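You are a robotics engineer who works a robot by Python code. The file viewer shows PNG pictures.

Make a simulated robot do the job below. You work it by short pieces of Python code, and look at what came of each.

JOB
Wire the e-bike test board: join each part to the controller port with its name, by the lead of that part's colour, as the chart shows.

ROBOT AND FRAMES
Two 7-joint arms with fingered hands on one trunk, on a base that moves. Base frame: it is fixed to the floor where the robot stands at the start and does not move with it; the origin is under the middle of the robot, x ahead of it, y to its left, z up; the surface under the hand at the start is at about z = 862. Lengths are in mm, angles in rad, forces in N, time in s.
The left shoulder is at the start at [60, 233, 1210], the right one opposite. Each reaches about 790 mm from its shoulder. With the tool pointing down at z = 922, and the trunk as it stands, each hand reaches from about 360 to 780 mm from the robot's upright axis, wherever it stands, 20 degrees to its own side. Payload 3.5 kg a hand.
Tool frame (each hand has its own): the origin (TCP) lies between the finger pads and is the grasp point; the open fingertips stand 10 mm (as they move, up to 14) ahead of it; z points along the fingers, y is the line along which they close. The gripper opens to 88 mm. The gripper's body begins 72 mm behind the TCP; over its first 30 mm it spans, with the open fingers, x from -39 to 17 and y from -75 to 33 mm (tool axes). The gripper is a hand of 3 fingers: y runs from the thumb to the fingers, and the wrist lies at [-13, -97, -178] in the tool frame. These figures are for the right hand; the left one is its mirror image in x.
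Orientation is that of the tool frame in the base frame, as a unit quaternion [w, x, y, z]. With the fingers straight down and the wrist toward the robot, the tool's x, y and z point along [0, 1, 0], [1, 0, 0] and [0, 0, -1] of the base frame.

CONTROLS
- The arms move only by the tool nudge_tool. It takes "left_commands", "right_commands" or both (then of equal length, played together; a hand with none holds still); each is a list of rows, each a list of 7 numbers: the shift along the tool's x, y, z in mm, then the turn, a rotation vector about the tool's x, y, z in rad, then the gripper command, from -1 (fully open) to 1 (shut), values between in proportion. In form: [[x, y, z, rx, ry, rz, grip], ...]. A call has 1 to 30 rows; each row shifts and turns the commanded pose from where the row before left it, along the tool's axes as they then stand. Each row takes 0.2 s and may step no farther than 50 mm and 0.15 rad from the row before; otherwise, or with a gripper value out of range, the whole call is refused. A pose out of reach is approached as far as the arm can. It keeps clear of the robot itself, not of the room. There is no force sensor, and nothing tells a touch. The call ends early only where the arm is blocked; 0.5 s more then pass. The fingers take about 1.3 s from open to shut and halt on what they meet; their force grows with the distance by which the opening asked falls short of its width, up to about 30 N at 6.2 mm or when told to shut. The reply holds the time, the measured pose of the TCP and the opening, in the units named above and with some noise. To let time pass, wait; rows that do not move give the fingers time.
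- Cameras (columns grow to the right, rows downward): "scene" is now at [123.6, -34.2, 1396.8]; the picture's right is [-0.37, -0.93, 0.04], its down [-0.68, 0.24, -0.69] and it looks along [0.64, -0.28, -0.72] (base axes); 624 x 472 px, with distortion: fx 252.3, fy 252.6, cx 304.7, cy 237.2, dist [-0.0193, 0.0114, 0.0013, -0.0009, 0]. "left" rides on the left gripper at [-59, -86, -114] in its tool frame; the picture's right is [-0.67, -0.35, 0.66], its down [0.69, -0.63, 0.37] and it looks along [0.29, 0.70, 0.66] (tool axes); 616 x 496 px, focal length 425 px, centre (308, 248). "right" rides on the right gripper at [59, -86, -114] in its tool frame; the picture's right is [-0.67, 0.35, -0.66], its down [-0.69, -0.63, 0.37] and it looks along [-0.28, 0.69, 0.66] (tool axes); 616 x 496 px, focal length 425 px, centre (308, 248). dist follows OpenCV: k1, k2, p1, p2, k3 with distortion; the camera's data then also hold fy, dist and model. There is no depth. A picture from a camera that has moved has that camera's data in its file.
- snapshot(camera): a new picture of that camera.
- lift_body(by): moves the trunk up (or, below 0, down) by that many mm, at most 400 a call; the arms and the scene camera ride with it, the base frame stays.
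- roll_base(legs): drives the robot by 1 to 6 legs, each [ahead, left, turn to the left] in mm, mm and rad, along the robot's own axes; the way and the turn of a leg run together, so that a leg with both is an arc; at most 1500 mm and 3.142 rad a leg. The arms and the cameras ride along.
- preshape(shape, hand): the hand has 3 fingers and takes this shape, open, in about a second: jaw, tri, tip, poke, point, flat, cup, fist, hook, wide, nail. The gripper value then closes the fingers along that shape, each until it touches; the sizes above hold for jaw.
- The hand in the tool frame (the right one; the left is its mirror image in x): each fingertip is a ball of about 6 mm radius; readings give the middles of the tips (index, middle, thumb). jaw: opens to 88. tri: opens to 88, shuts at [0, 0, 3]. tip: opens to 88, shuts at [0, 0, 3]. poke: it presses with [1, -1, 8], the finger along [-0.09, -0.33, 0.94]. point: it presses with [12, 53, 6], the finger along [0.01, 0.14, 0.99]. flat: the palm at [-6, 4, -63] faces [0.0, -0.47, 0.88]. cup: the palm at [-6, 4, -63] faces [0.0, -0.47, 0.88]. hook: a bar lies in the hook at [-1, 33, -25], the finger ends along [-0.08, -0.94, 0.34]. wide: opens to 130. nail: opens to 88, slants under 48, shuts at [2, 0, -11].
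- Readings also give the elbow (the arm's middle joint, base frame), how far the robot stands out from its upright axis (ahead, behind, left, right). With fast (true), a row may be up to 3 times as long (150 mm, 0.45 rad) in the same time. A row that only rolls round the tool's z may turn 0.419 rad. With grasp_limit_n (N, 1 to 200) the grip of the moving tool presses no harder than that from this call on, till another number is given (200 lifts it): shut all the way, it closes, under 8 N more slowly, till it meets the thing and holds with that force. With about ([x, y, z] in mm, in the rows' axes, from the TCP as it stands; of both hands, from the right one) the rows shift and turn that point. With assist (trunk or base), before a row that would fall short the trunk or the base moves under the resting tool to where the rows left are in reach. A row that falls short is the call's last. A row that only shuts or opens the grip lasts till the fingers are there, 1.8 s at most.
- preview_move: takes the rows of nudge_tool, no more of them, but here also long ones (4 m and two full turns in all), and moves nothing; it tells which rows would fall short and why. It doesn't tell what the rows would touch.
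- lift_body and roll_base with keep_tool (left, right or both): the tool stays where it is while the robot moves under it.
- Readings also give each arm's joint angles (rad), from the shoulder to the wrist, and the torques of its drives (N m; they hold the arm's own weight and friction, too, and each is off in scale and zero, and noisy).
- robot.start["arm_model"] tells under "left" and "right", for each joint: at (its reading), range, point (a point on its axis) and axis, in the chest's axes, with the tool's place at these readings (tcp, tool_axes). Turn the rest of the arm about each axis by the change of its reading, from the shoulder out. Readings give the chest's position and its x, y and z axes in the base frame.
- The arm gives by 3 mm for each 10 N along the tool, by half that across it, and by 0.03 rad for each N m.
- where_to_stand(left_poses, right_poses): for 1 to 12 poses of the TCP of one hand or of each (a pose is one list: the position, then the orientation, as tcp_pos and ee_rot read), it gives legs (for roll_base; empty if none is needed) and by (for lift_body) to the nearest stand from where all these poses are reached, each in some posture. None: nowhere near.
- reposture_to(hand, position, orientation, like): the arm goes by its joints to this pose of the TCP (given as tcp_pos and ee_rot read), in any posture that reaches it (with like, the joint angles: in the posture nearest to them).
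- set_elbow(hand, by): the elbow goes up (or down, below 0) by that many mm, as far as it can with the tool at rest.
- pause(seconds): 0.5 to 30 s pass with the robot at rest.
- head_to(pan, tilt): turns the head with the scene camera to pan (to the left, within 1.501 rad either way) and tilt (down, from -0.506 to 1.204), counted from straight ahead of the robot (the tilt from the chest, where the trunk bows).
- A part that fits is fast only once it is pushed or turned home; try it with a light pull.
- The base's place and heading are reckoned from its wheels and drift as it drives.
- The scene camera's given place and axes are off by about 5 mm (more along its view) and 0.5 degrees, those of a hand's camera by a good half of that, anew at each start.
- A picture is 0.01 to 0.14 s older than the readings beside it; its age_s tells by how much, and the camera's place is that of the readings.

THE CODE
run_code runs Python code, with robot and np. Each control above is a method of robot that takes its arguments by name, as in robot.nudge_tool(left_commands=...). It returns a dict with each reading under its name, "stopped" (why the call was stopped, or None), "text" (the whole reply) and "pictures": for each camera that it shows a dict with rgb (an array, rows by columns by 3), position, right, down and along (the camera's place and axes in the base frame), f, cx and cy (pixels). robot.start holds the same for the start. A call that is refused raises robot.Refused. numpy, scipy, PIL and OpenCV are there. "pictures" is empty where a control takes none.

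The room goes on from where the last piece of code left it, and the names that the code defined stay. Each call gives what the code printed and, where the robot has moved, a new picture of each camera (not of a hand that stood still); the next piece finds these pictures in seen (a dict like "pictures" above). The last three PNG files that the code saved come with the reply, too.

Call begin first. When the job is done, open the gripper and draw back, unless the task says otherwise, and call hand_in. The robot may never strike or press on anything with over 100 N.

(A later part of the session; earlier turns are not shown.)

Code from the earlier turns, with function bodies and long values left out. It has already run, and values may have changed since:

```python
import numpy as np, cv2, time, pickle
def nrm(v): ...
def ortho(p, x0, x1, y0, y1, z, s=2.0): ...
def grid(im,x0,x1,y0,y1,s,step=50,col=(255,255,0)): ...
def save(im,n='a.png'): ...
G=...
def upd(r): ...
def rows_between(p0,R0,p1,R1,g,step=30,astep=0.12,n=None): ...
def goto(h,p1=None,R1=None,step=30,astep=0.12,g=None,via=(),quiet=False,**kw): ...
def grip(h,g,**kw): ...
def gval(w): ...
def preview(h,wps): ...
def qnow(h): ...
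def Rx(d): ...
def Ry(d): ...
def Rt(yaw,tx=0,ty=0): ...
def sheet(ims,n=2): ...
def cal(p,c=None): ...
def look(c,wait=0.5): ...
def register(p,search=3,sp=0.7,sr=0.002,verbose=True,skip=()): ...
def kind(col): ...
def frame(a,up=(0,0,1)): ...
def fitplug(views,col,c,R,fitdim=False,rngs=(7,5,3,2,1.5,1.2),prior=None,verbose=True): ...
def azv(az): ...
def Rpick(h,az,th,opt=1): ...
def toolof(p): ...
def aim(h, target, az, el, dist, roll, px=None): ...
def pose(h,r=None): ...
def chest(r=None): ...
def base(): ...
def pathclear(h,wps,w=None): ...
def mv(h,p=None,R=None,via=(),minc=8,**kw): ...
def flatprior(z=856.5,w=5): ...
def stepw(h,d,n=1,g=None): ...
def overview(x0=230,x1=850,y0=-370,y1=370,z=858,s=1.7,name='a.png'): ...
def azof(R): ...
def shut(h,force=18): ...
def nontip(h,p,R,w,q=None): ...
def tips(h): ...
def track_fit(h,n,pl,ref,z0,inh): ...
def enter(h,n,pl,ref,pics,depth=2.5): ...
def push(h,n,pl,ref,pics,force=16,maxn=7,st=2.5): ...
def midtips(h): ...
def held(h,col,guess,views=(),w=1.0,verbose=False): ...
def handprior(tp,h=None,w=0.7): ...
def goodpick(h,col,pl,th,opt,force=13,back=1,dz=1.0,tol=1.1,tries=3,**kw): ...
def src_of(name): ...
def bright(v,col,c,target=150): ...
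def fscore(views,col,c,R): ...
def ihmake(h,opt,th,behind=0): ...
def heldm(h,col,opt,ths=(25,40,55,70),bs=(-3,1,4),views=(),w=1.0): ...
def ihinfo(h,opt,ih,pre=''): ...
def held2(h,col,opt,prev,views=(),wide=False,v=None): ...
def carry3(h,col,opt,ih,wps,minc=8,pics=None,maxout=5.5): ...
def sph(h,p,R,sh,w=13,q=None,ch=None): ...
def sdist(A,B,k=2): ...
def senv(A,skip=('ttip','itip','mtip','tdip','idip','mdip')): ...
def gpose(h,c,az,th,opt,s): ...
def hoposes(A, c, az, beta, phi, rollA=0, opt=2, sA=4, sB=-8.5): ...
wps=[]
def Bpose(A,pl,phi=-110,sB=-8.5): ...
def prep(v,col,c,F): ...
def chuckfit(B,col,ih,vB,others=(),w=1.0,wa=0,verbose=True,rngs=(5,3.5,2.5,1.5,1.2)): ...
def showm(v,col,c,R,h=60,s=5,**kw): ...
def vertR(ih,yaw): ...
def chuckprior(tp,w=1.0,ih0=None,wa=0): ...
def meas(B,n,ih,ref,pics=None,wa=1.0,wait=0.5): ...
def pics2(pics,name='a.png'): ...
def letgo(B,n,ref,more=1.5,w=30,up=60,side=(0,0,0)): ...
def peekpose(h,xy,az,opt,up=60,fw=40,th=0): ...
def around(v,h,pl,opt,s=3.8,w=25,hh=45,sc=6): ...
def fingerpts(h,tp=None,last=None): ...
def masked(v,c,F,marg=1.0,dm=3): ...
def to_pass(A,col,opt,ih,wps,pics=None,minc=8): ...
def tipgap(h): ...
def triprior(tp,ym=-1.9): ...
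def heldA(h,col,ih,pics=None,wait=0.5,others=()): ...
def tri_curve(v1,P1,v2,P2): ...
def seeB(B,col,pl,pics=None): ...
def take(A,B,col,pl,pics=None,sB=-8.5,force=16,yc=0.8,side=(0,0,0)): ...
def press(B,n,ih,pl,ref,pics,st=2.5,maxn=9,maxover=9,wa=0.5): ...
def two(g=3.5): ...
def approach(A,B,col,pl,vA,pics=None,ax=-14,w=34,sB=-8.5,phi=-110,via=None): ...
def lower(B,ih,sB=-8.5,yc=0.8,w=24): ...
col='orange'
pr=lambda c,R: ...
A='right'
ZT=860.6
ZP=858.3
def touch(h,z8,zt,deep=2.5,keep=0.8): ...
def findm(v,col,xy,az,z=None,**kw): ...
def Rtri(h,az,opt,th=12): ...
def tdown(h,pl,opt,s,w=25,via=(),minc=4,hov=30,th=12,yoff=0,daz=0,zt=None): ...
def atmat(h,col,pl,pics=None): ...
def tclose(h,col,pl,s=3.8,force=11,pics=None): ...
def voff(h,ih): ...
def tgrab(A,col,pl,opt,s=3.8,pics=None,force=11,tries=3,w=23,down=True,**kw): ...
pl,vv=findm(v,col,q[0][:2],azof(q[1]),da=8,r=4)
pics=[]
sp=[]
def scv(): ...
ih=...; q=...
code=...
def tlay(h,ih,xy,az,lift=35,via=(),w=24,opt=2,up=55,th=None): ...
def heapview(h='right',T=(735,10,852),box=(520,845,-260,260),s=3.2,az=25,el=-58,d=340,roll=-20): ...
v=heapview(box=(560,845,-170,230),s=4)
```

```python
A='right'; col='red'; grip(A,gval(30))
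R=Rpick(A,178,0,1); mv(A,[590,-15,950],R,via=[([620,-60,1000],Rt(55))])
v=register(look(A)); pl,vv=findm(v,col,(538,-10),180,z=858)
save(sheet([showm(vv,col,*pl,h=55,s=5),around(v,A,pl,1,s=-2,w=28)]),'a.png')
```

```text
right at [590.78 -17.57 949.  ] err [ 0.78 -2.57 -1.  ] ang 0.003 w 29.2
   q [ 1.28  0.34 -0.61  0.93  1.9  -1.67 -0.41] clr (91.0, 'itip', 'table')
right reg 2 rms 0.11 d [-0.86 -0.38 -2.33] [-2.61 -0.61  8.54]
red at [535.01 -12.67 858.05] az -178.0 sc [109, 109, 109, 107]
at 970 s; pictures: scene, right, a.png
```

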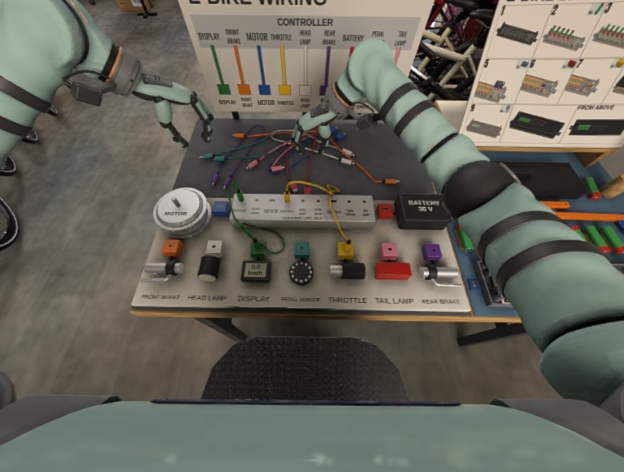

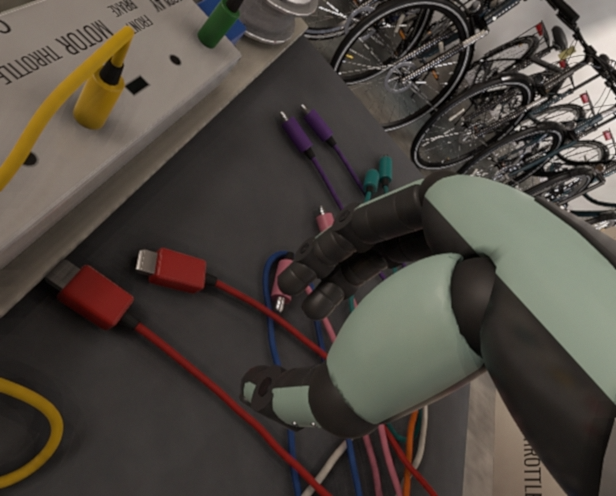

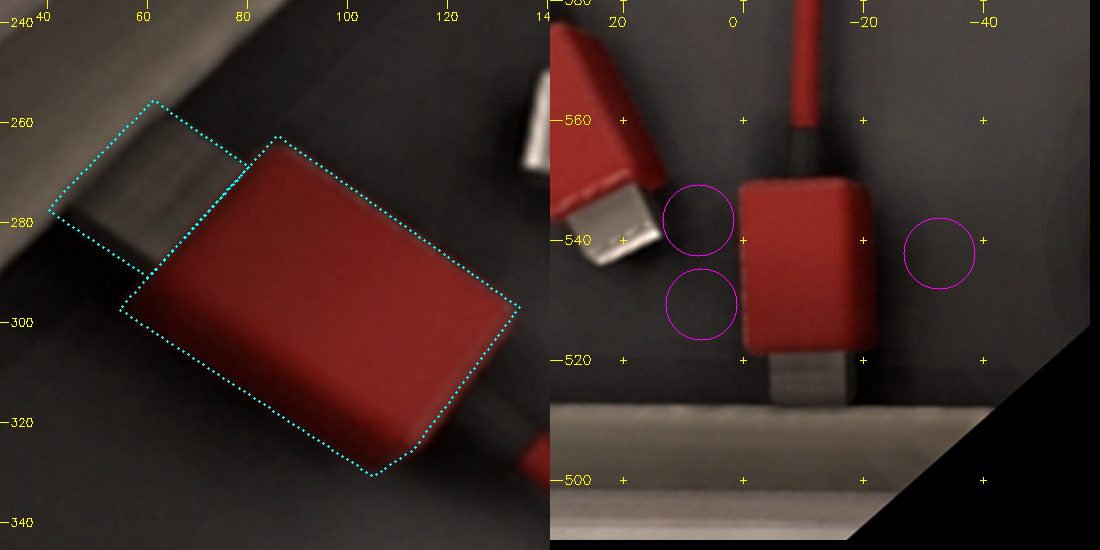

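```python
pl,vv=findm(cal(v) if False else look(A,0),col,(538,-12),182,z=858,da=0,r=4); pics=[]
try:
    ih,q,v=tgrab(A,col,pl,1,s=0,pics=pics,w=26,th=0,force=12,minc=2)
    wps=[([575,-15,905],Rt(92)),([620,-100,935],Rt(100)),([665,-200,915],Rt(108))]
    print(preview(A,wps+[([680,-240,865],Rt(110))])['text'][:200], pathclear(A,wps+[([680,-240,865],Rt(110))]))
finally: save(sheet(pics,5),'a.png')
```

```text
red at [537.12 -11.54 857.98] az -177.5 sc [117, 117, 113, 113]
   touch at 860.2 over 2.1 now 860.2
   down err [ 1.6   0.53 -0.4 ] [ 1.04  0.33 -0.64  1.12  1.79 -1.55 -0.52]
   at mat: c [ 2.64 -3.47  2.56] skew 0.1 s -2.6 sc 57
   at mat: c [ 0.26 -1.6   2.68] skew 0.4 s -0.3 sc 56
width 13.1 [[7.4, 10.9, 2.6], [-8.5, 10.5, 3.7], [-0.2, -14.7, 1.3]]
   in A [-1.4 -1.8  6.9] [1.0, 0.01, -0.07] sc 62 gap 25.4 mid -2.0
   closed at z 860.5 offs [4.1 3.1 4.5] w 12.8 i [ 7.4 10.9  2.6] m [-8.5 10.5  3.7] t [ -0.2 -14.7   1.3]
Traceback (most recent call last):
  File "code167", line 5, in <module>
    print(preview(A,wps+[([680,-240,865],Rt(110))])['text'][:200], pathclear(A,wps+[([680,-240,865],Rt(110))]))
                                                                   ~~~~~~~~~^^^^^^^^^^^^^^^^^^^^^^^^^^^^^^^^^^
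TypeError: unsupported operand type(s) for -: 'list' and 'list'
at 984 s; pictures: scene, right, a.png
```

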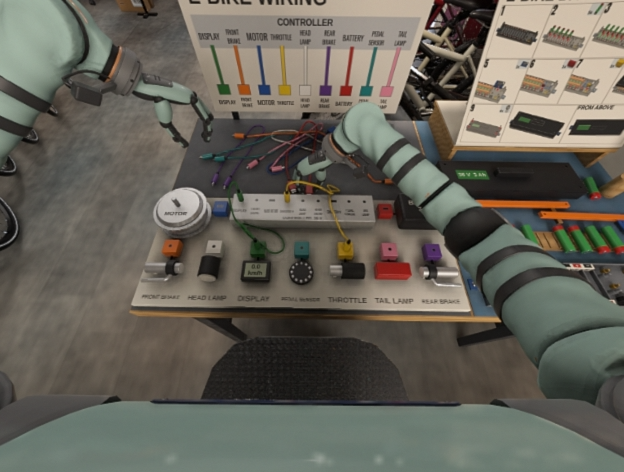

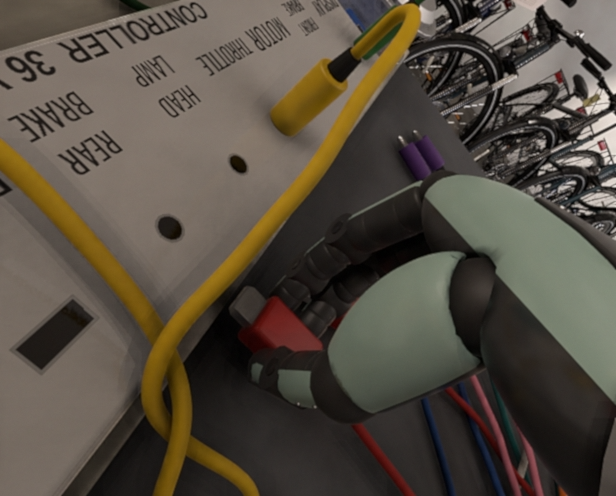

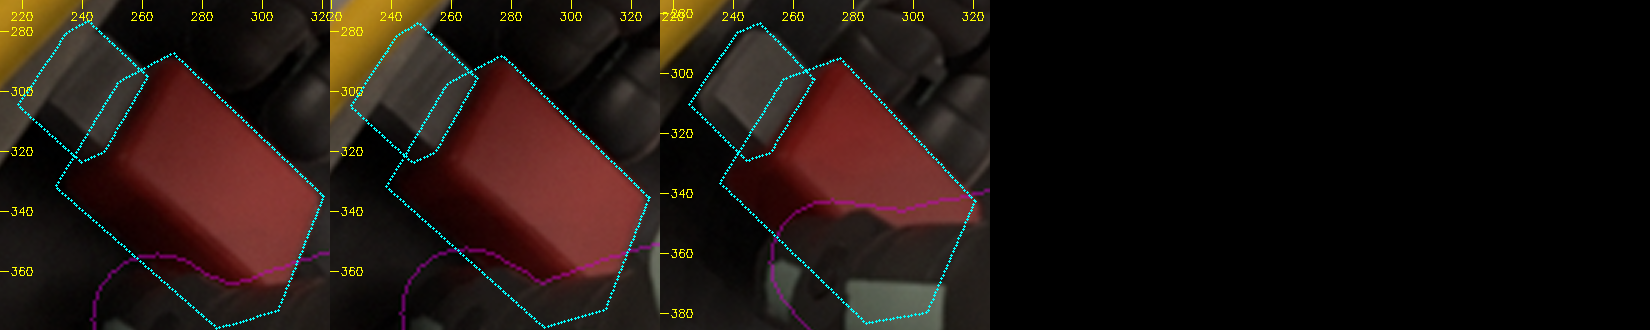

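```python
wps=[(np.array(p,float),R) for p,R in wps]; pics=[]
print(preview(A,wps+[([680,-240,865],Rt(110))])['text'][:200], pathclear(A,wps+[(np.array([680,-240,865.]),Rt(110))]))
try:
    for p,R in wps:
        mv(A,p,R,step=12,astep=0.08,minc=4,quiet=True); ih,q,v=heldA(A,col,ih,pics)
    tlay(A,ih,(680,-240),200,opt=1,w=30,th=0,lift=35)
finally: save(sheet(pics,5),'b.png')
mv(A,[560,-280,1020],Rt(50)); sc=overview(x0=480)
```

```text
right hand would fall short: row 3, 4 (row 3: the arm is stretched; short by 111.0 mm and 0.14 rad; the last pose is in reach with the trunk moved by -200.0 mm; with assist the robot looks for a place (-2.0, 'cam', 'stand')
   in A [-4.6 -1.6  7. ] [1.0, 0.02, -0.05] sc 44 gap 25.4 mid -2.0
Traceback (most recent call last):
  File "code168", line 5, in <module>
    mv(A,p,R,step=12,astep=0.08,minc=4,quiet=True); ih,q,v=heldA(A,col,ih,pics)
    ~~^^^^^^^^^^^^^^^^^^^^^^^^^^^^^^^^^^^^^^^^^^^^
RuntimeError: right hand would fall short: row 1 (row 1: the arm is stretched; short by 4.0 mm and 0.0 rad; the last pose is in reach with the trunk moved by -100.0 mm; with assist the robot looks for a place from which the rows are in reach)
right fingertips at the last pose, as now bent (base frame): [[575.0, -
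at 986 s; pictures: scene, right, b.png
```

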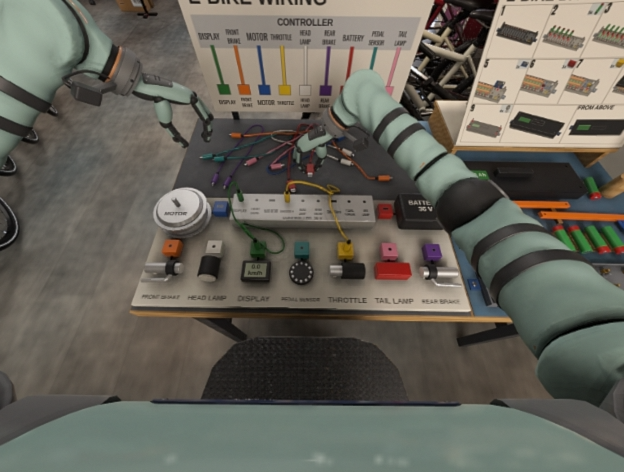

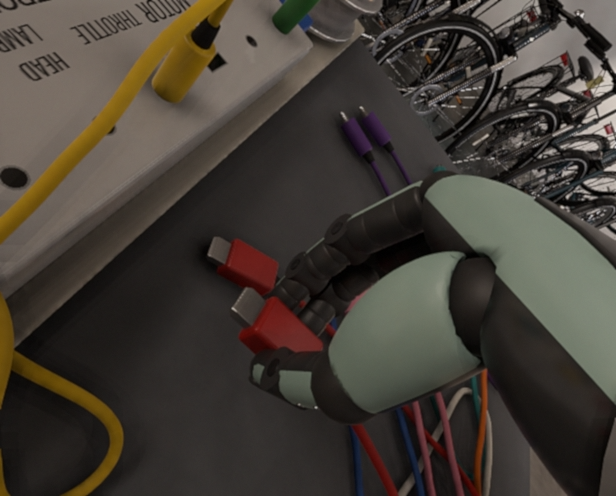

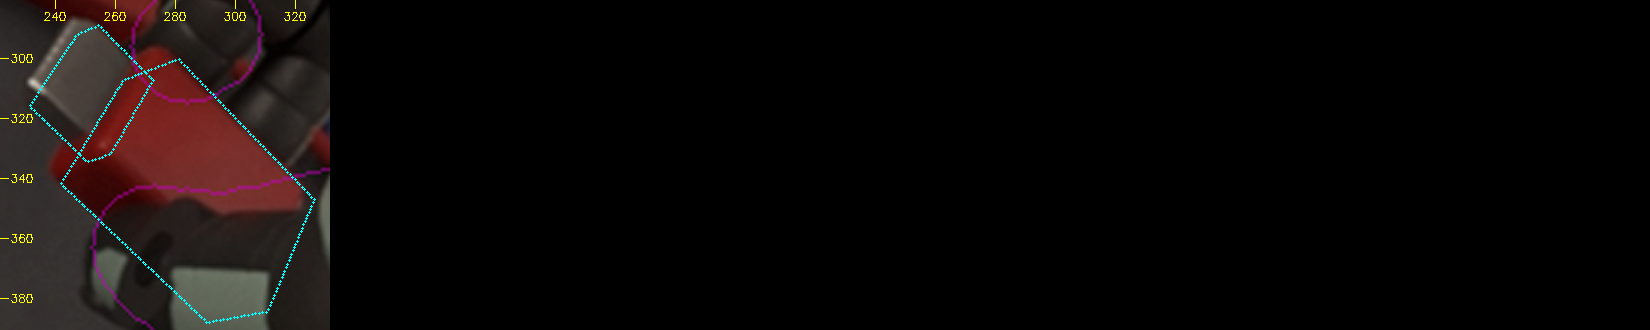

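```python
wps=[hoposes(A,c,az,b,-110,opt=1,sA=0)[0] for c,az,b in(([615,-90,930],185,22),([665,-190,915],192,35),([680,-235,895],195,38),([680,-235,872],195,38))]
t=preview(A,wps)['text']; print(t[:200], pathclear(A,wps))
if t.startswith('every'):
    for p,R in wps: mv(A,p,R,step=12,astep=0.08,minc=3,quiet=True); print(tipgap(A))
    grip(A,gval(32)); p,R=pose(A); goto(A,p-R[:,2]*50+[0,0,20],R,step=10)
    mv(A,[540,-280,1020],Rt(50)); sc=overview(x0=480)
```

```text
every row is in reach
right fingertips at the last pose, as now bent (base frame): [[617.0, -506.0, 866.0], [628.0, -504.0, 875.0], [625.0, -531.0, 871.0]] (4.1, 'cam', 'pack')
(np.float64(25.45), np.float64(-1.9749999999999996))
(np.float64(25.45), np.float64(-1.9749999999999996))
(np.float64(26.35), np.float64(-2.425))
(np.float64(25.85), np.float64(-2.175))
right at [ 647.31 -244.35  933.9 ] err [-2.18  1.59  0.44] ang 0.000 w 31.2
right at [ 542.34 -279.99 1017.9 ] err [ 2.34  0.01 -2.1 ] ang 0.006 w 31.2
   q [ 0.9   1.12 -0.44  1.65  1.97 -1.53  0.14] clr (50.5, 'wrist', 'stand')
at 1001 s; pictures: scene, right, a.png
```

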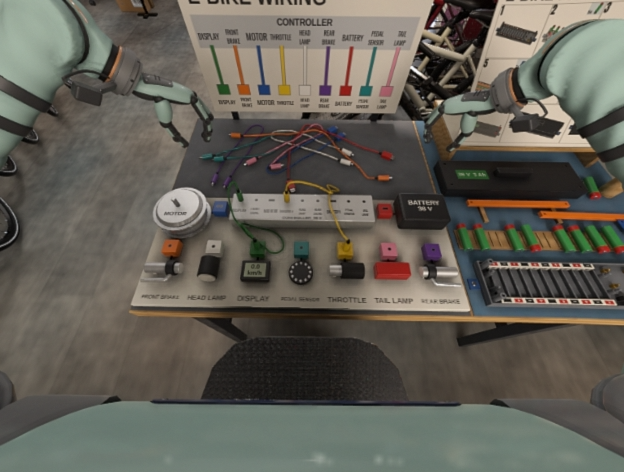

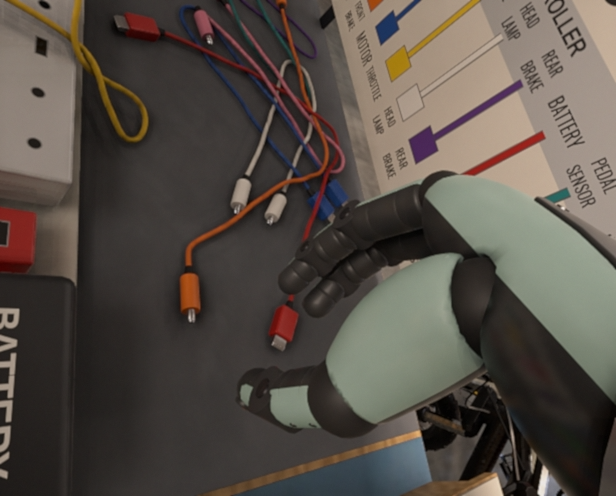

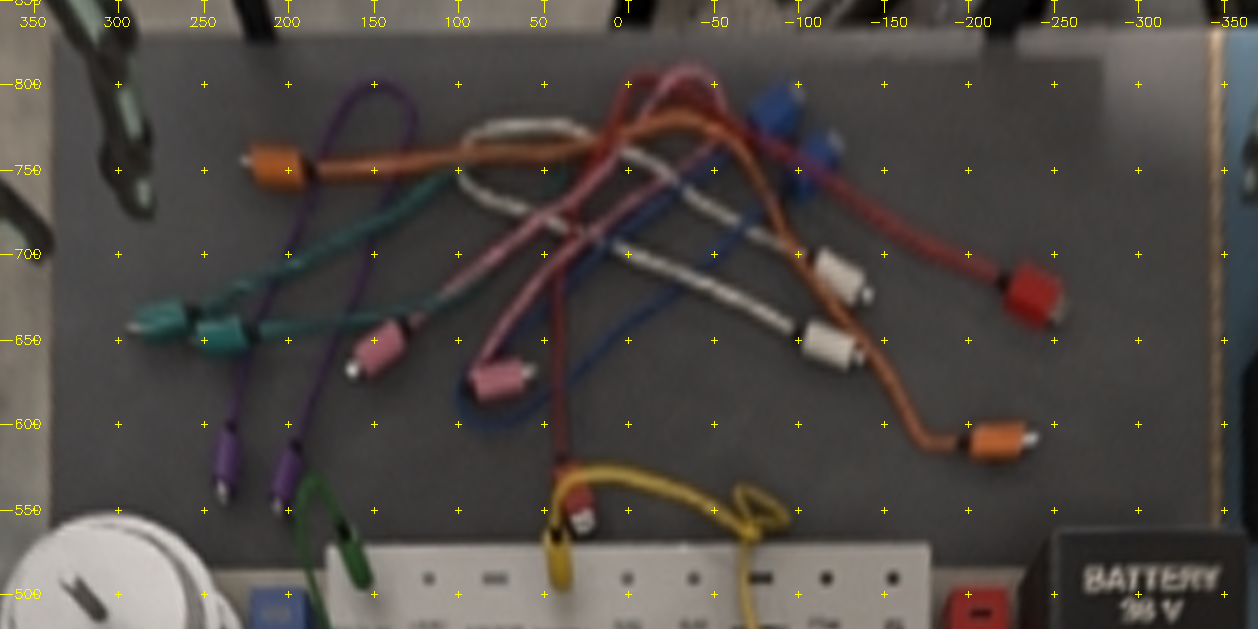

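```python
upd(robot.lift_body(by=1112-chest()[0][2],keep_tool='both')); col='orange'; pics=[]
try:
    grip('right',gval(23)); p,R=peekpose('right',(592,-217),-90,2,up=70,fw=40); mv('right',p,R,quiet=True)
    pl,vv=findm(look('right'),col,(592,-217),-90); pics.append(showm(vv,col,*pl,h=55,s=3))
    ihR,q,v=tgrab('right',col,pl,2,s=3.0,pics=pics,th=14)
    p,R=peekpose('left',(735,205),85,2,up=70,fw=35); mv('left',p,R,quiet=True)
    plL,vv=findm(look('left'),col,(752,205),85); pics.append(showm(vv,col,*plL,h=55,s=3)); save(around(vv,'left',plL,2),'b.png')
finally: save(sheet(pics,5),'a.png')
```

```text
orange at [ 587.68 -214.23  858.4 ] az -92.6 sc [105, 105, 105, 105]
   touch at 862.1 over 3.2 now 862.1
   down err [0.84 0.88 0.68] [ 1.1   0.89 -0.91  1.82  1.08 -1.81  1.57]
   at mat: c [ 2.39 -1.04  2.71] skew 3.8 s 2.3 sc 79
width 4.1 [[8.1, 6.8, 4.8], [-8.5, 8.4, 2.2], [-1.9, -12.3, 3.2]]
   in A [ 2.1 -3.1  4.9] [-1.0, 0.01, 0.05] sc 45 gap 21.6 mid -2.6
   closed at z 862.0 offs [1.4 2.2 2.7] w 2.8 i [7.4 7.1 4.1] m [-7.   9.3  4.1] t [ -0.6 -13.4   3. ]
   at mat: c [ 6.86 -3.45  1.38] skew 4.6 s 7.2 sc 76
   at mat: c [ 3.48 -1.5   2.26] skew 4.9 s 3.5 sc 73
width 6.4 [[8.8, 8.1, 3.8], [-7.7, 9.2, 3.8], [-0.5, -12.1, 1.9]]
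   in A [ 2.9 -2.4  4.4] [-1.0, 0.01, 0.09] sc 49 gap 20.2 mid -2.1
   closed at z 862.2 offs [0.8 2.2 2.4] w 6.1 i [8.5 8.2 4. ] m [-6.2  7.9  3.1] t [ -1.5 -12.2   3.3]
orange at [754.44 207.39 858.19] az 86.3 sc [111, 111, 111, 111]
at 1028 s; pictures: scene, right, left, b.png, a.png
```

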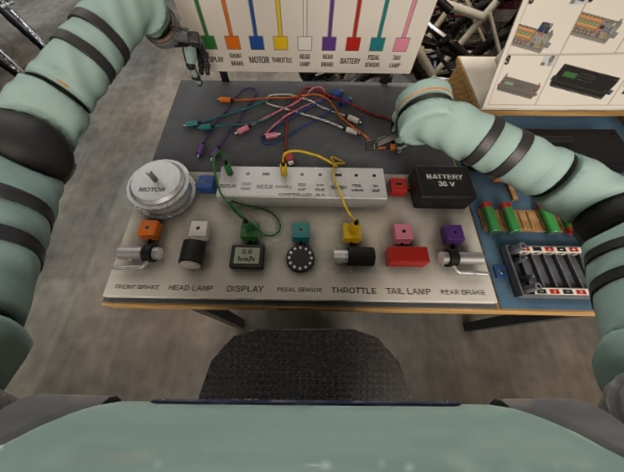

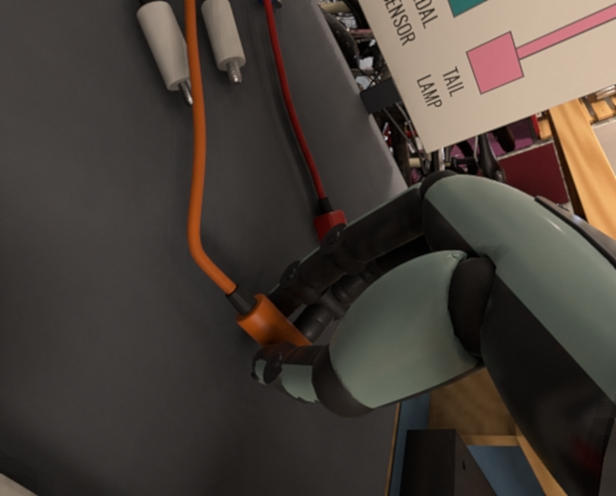

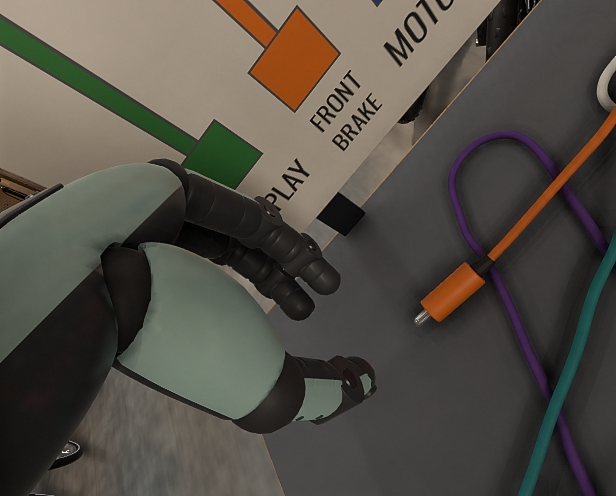

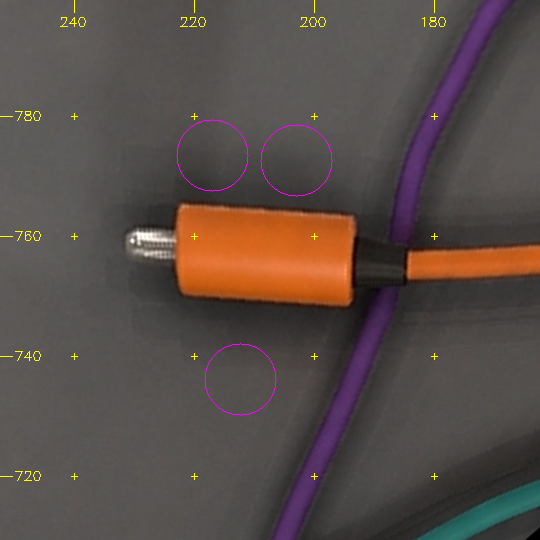

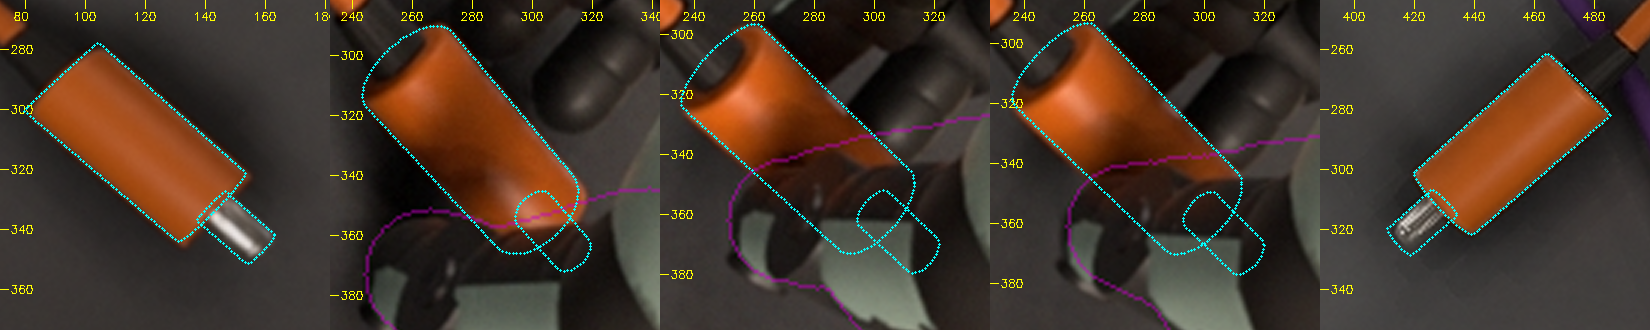

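```python
code='''
def both(dL,dR,n=6):
    rows={}
    for h,d in(('left',dL),('right',dR)):
        p,R=pose(h); p1,R1=d if isinstance(d,tuple) else (p+np.array(d,float),R); p1=np.array(p1,float)
        c=pathclear(h,[(p1,R1)])
        if c[0]<4: raise RuntimeError('clearance %s %s'%(h,c))
        rows[h+'_commands']=rows_between(p,R,p1,R1,G.grip[h],n=n)
    t=robot.preview_move(**rows)['text']
    if not t.startswith('every'): raise RuntimeError(t[:300])
    upd(robot.nudge_tool(**rows)); print(pose('left')[0].round(),pose('right')[0].round(),np.round(tipgap('left'),1),np.round(tipgap('right'),1))
'''
open('lib65.py','w').write(code); exec(code)
pics=[]; sp=[]
try:
    ihL,q,v=tgrab('left',col,plL,2,s=1.0,pics=pics,th=0,tries=2)
    both([-12,-45,8],[5,-45,3],8); sp.append(scv())
    both([-14,-50,4],[0,-42,22],8); sp.append(scv())
finally: save(sheet(pics,5),'b.png'); save(sheet(sp,2),'a.png')
```

```text
touch at 859.9 over 1.8 now 860.0
   down err [-0.59 -1.54 -0.6 ] [ 1.4   0.55 -0.79  0.67  1.21 -1.1   0.6 ]
   at mat: c [-1.02 -0.92  2.8 ] skew 0.6 s 1.0 sc 96
width 7.4 [[-8.2, 7.8, 2.5], [7.5, 7.4, 3.3], [-0.3, -13.1, 3.2]]
   in A [-0.3 -2.6  4. ] [1.0, 0.01, 0.04] sc 47 gap 20.8 mid -2.7
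   closed at z 859.8 offs [0.5 1.1 1.7] w 7.3 i [-8.2  7.8  2.5] m [6.8 7.9 3.1] t [ -0.3 -13.1   3.2]
[742. 161. 880.] [ 593. -258.  878.] [20.4 -2.9] [21.8 -2.2]
[730. 112. 883.] [ 591. -301.  899.] [20.4 -2.9] [21.4 -2.4]
at 1043 s; pictures: scene, right, left, b.png, a.png
```

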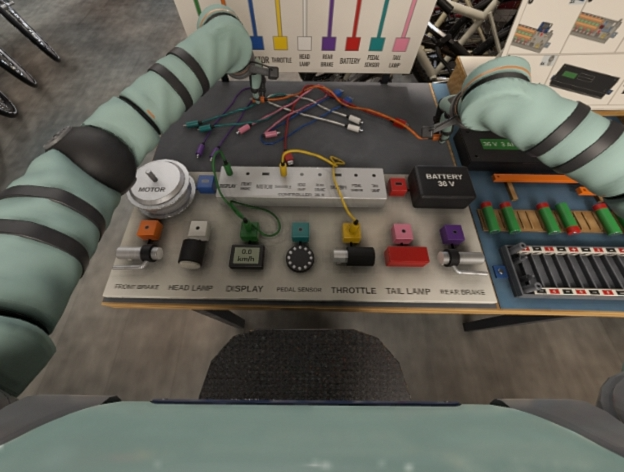

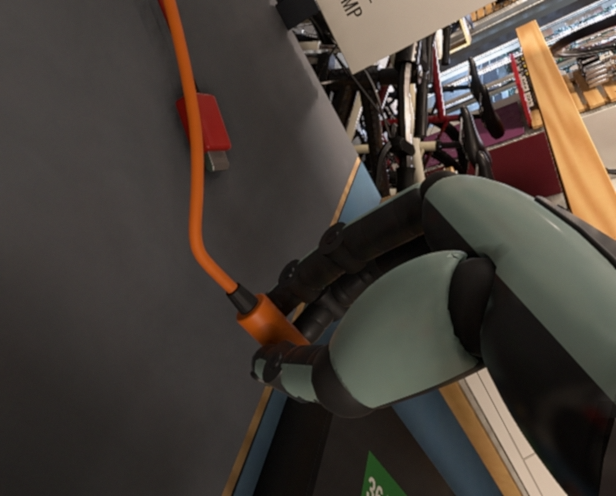

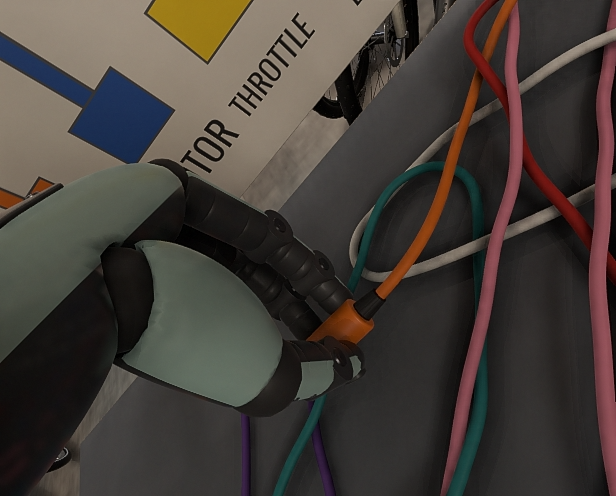

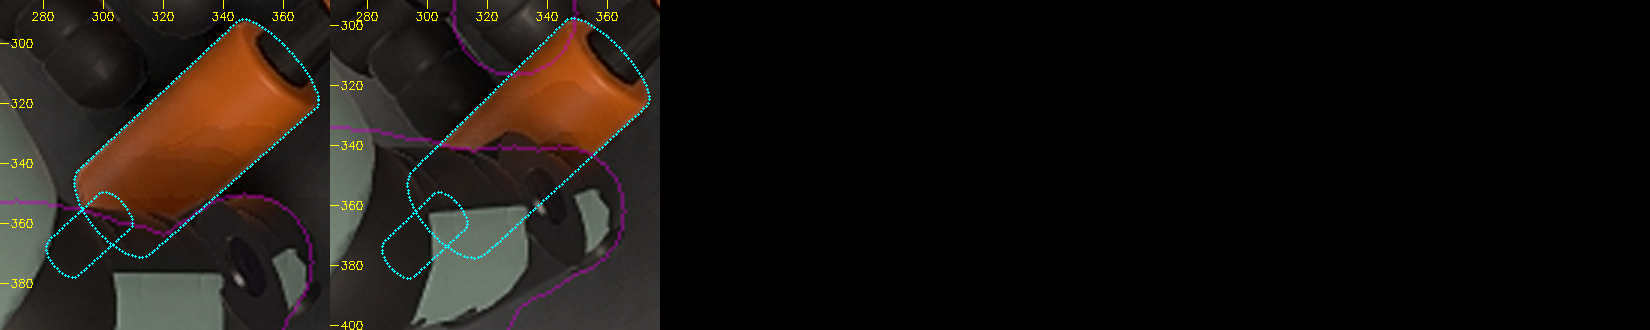

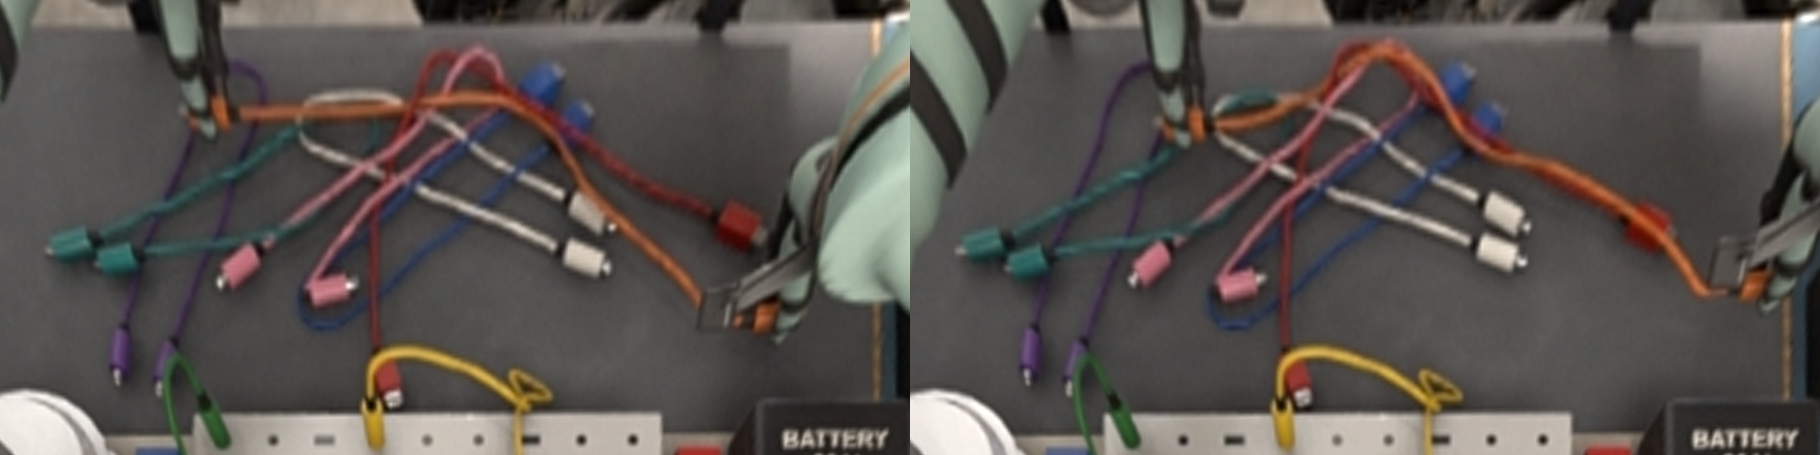

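```python
sp=[]
pR,RR=pose('right')
both([-2,-20,4],(pR+[-8,-40,42],RR@Ry(10)),8); sp.append(scv())
pR,RR=pose('right')
both([0,-35,6],(pR+[-12,-45,20],RR@Ry(6)),8); sp.append(scv())
save(sheet(sp,2),'a.png'); print(pose('right')[1][:,2])
```

```text
[728.  92. 887.] [ 583. -340.  942.] [20.4 -2.9] [20.8 -2.7]
[728.  56. 894.] [ 570. -386.  961.] [20.4 -2.9] [20.8 -2.7]
[ 0.07  0.03 -1.  ]
at 1048 s; pictures: scene, right, left, a.png
```

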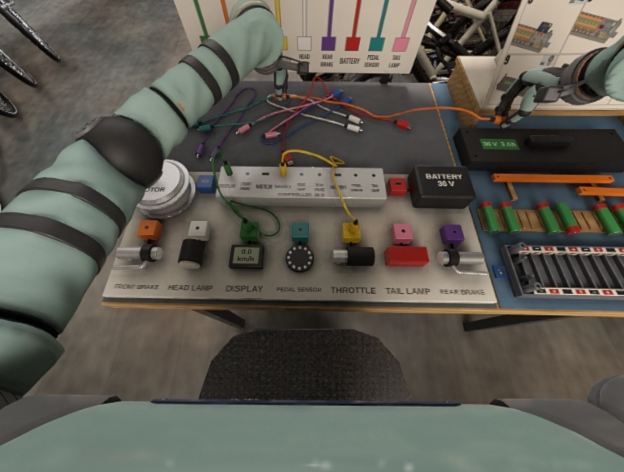

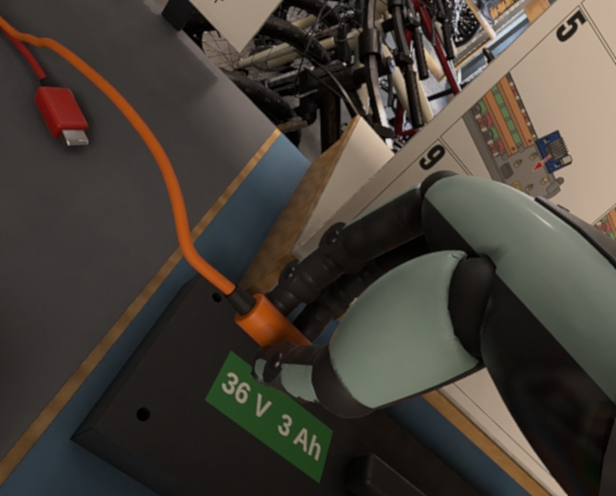

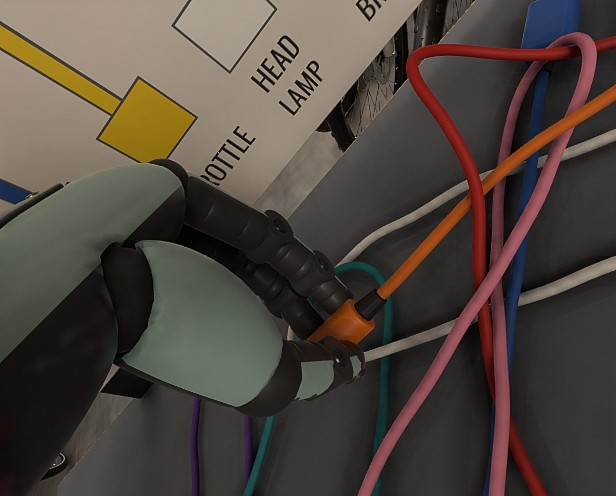

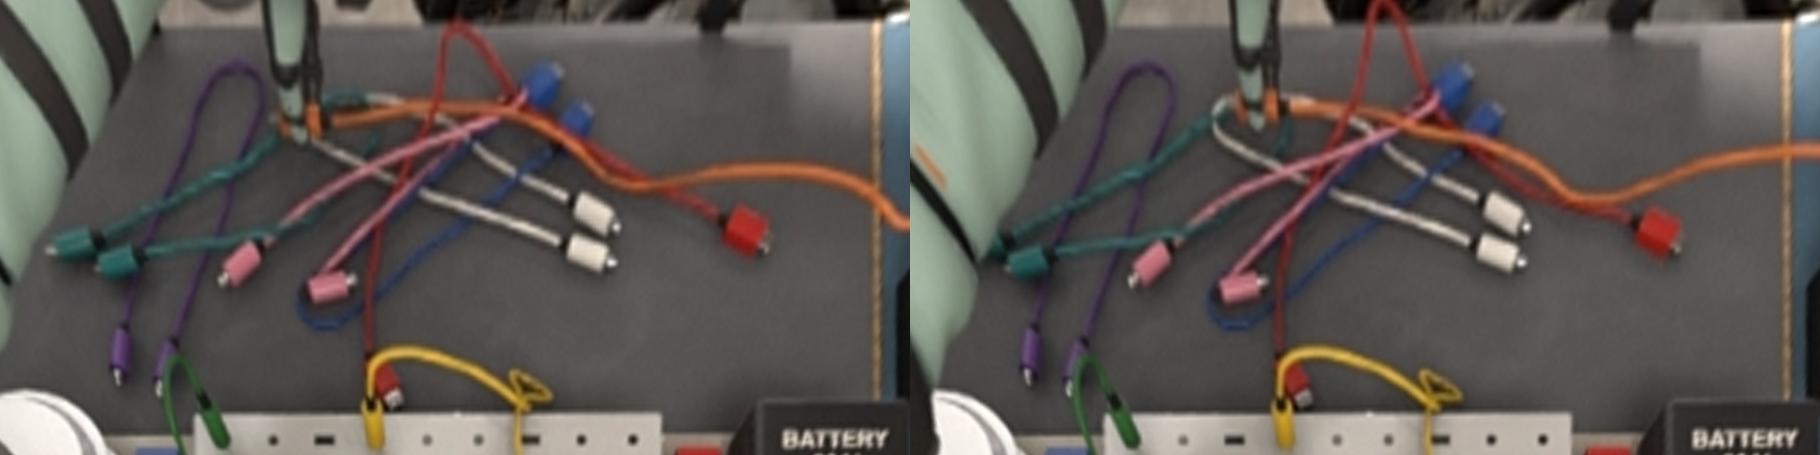

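```python
sp=[]; pics=[]
pR,RR=pose('right')
both([0,-14,-16],(pR+[-8,-12,12],RR@Ry(10)),5); grip('left',gval(28))
pL,RL=pose('left'); goto('left',pL+[-25,30,60],RL,step=10)
try:
    for p,t in(([550,-400,1030],12),([535,-400,1090],10)):
        mv('right',p,pose('right')[1]@Ry(t),step=7,quiet=True); ihR,q,v=heldA('right',col,ihR,pics); print(voff('right',ihR)); sp.append(scv()); sp.append(look('left',0)['rgb'][:455])
finally: save(sheet(sp,2),'a.png'); save(sheet(pics,5),'b.png')
```

```text
[729.  43. 879.] [ 564. -398.  973.] [19.6 -3. ] [20.8 -2.7]
left at [701.57  72.88 937.8 ] err [-1.98 -0.35 -1.6 ] ang 0.003 w 28.1
   in A [ 3.7 -2.2  5.1] [-1.0, 0.0, 0.02] sc 40 gap 20.1 mid -1.8
[1.83 2.05 2.84]
   in A [ 3.7 -2.   5.3] [-1.0, 0.01, 0.03] sc 43 gap 20.2 mid -1.8
[1.96 2.44 3.1 ]
at 1059 s; pictures: scene, right, left, a.png, b.png
```

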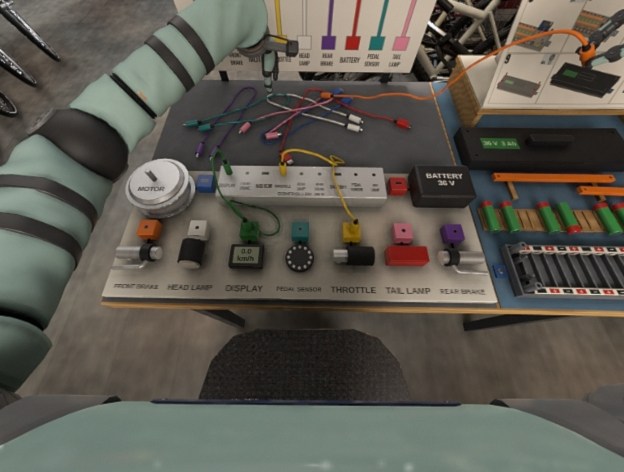

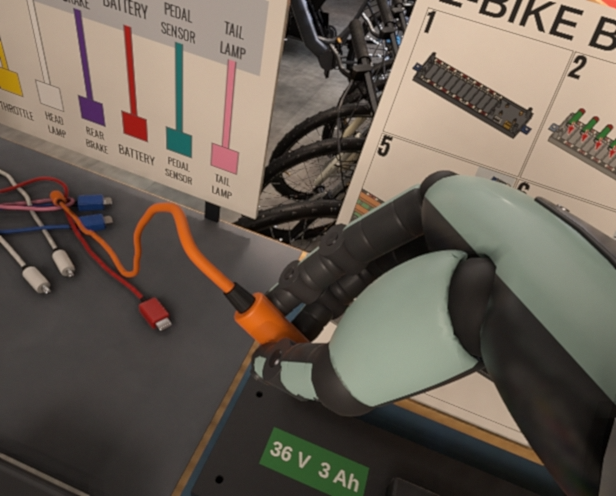

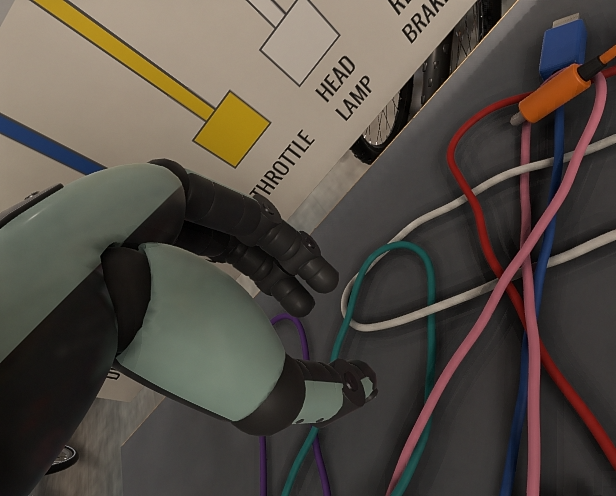

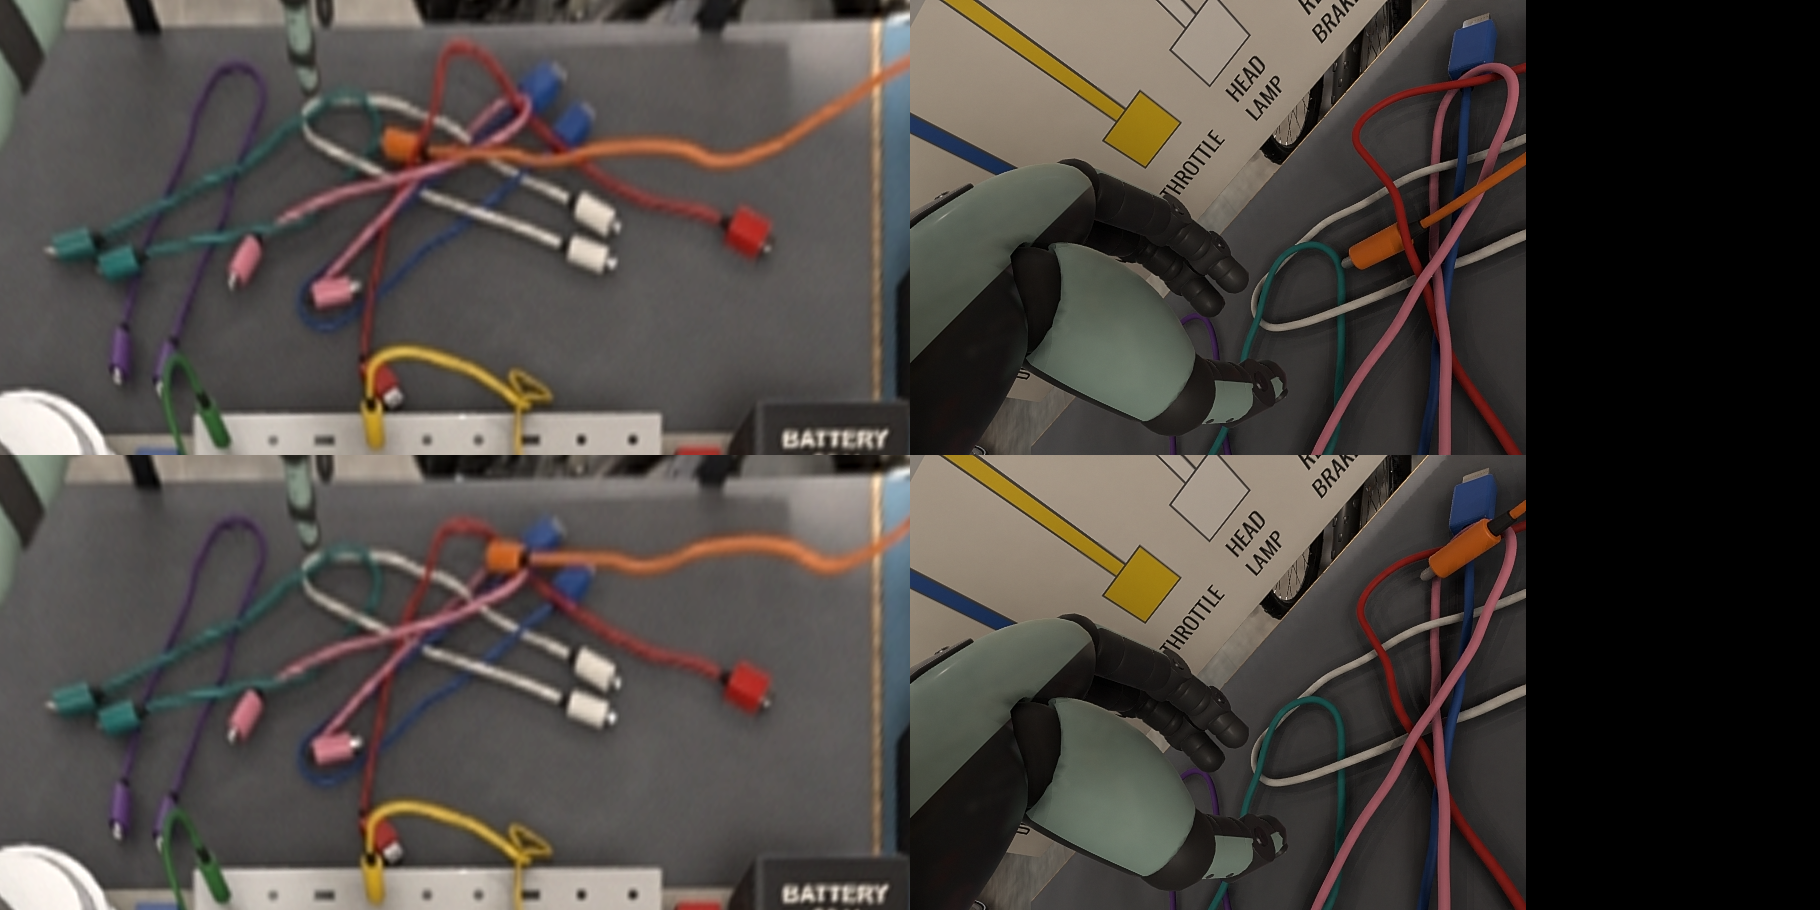

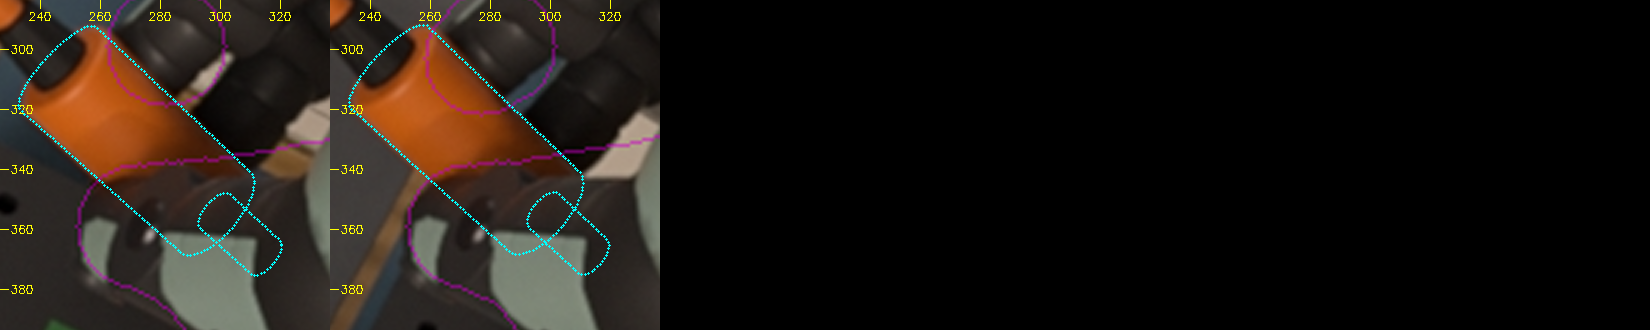

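```python
mv('left',[560,230,1020],Rt(-50,0,-5)); sp=[]; pics=[]
try:
    for p,t in(([545,-340,1170],8),([560,-290,1240],6)):
        mv('right',p,pose('right')[1]@Ry(t),step=10,quiet=True); ihR,q,v=heldA('right',col,ihR,pics); print(voff('right',ihR)); sp.append(look('scene',0)['rgb']); sp.append(look('left',0)['rgb'])
finally: save(sheet(sp,2),'a.png')
```

```text
left at [ 558.77  230.67 1018.3 ] err [-1.23  0.67 -1.7 ] ang 0.008 w 28.1
   q [ 1.15  1.11 -0.45  1.6   2.15 -1.7   0.31] clr (86.0, 'arm6', 'axle')
   in A [ 2.9 -2.2  5.9] [-1.0, 0.0, -0.04] sc 44 gap 20.2 mid -1.8
[2.85 2.26 3.45]
   in A [ 1.2 -2.3  6.5] [-0.98, -0.0, -0.2] sc 39 gap 19.7 mid -2.3
[4.45 1.47 3.84]
at 1070 s; pictures: scene, right, left, a.png
```

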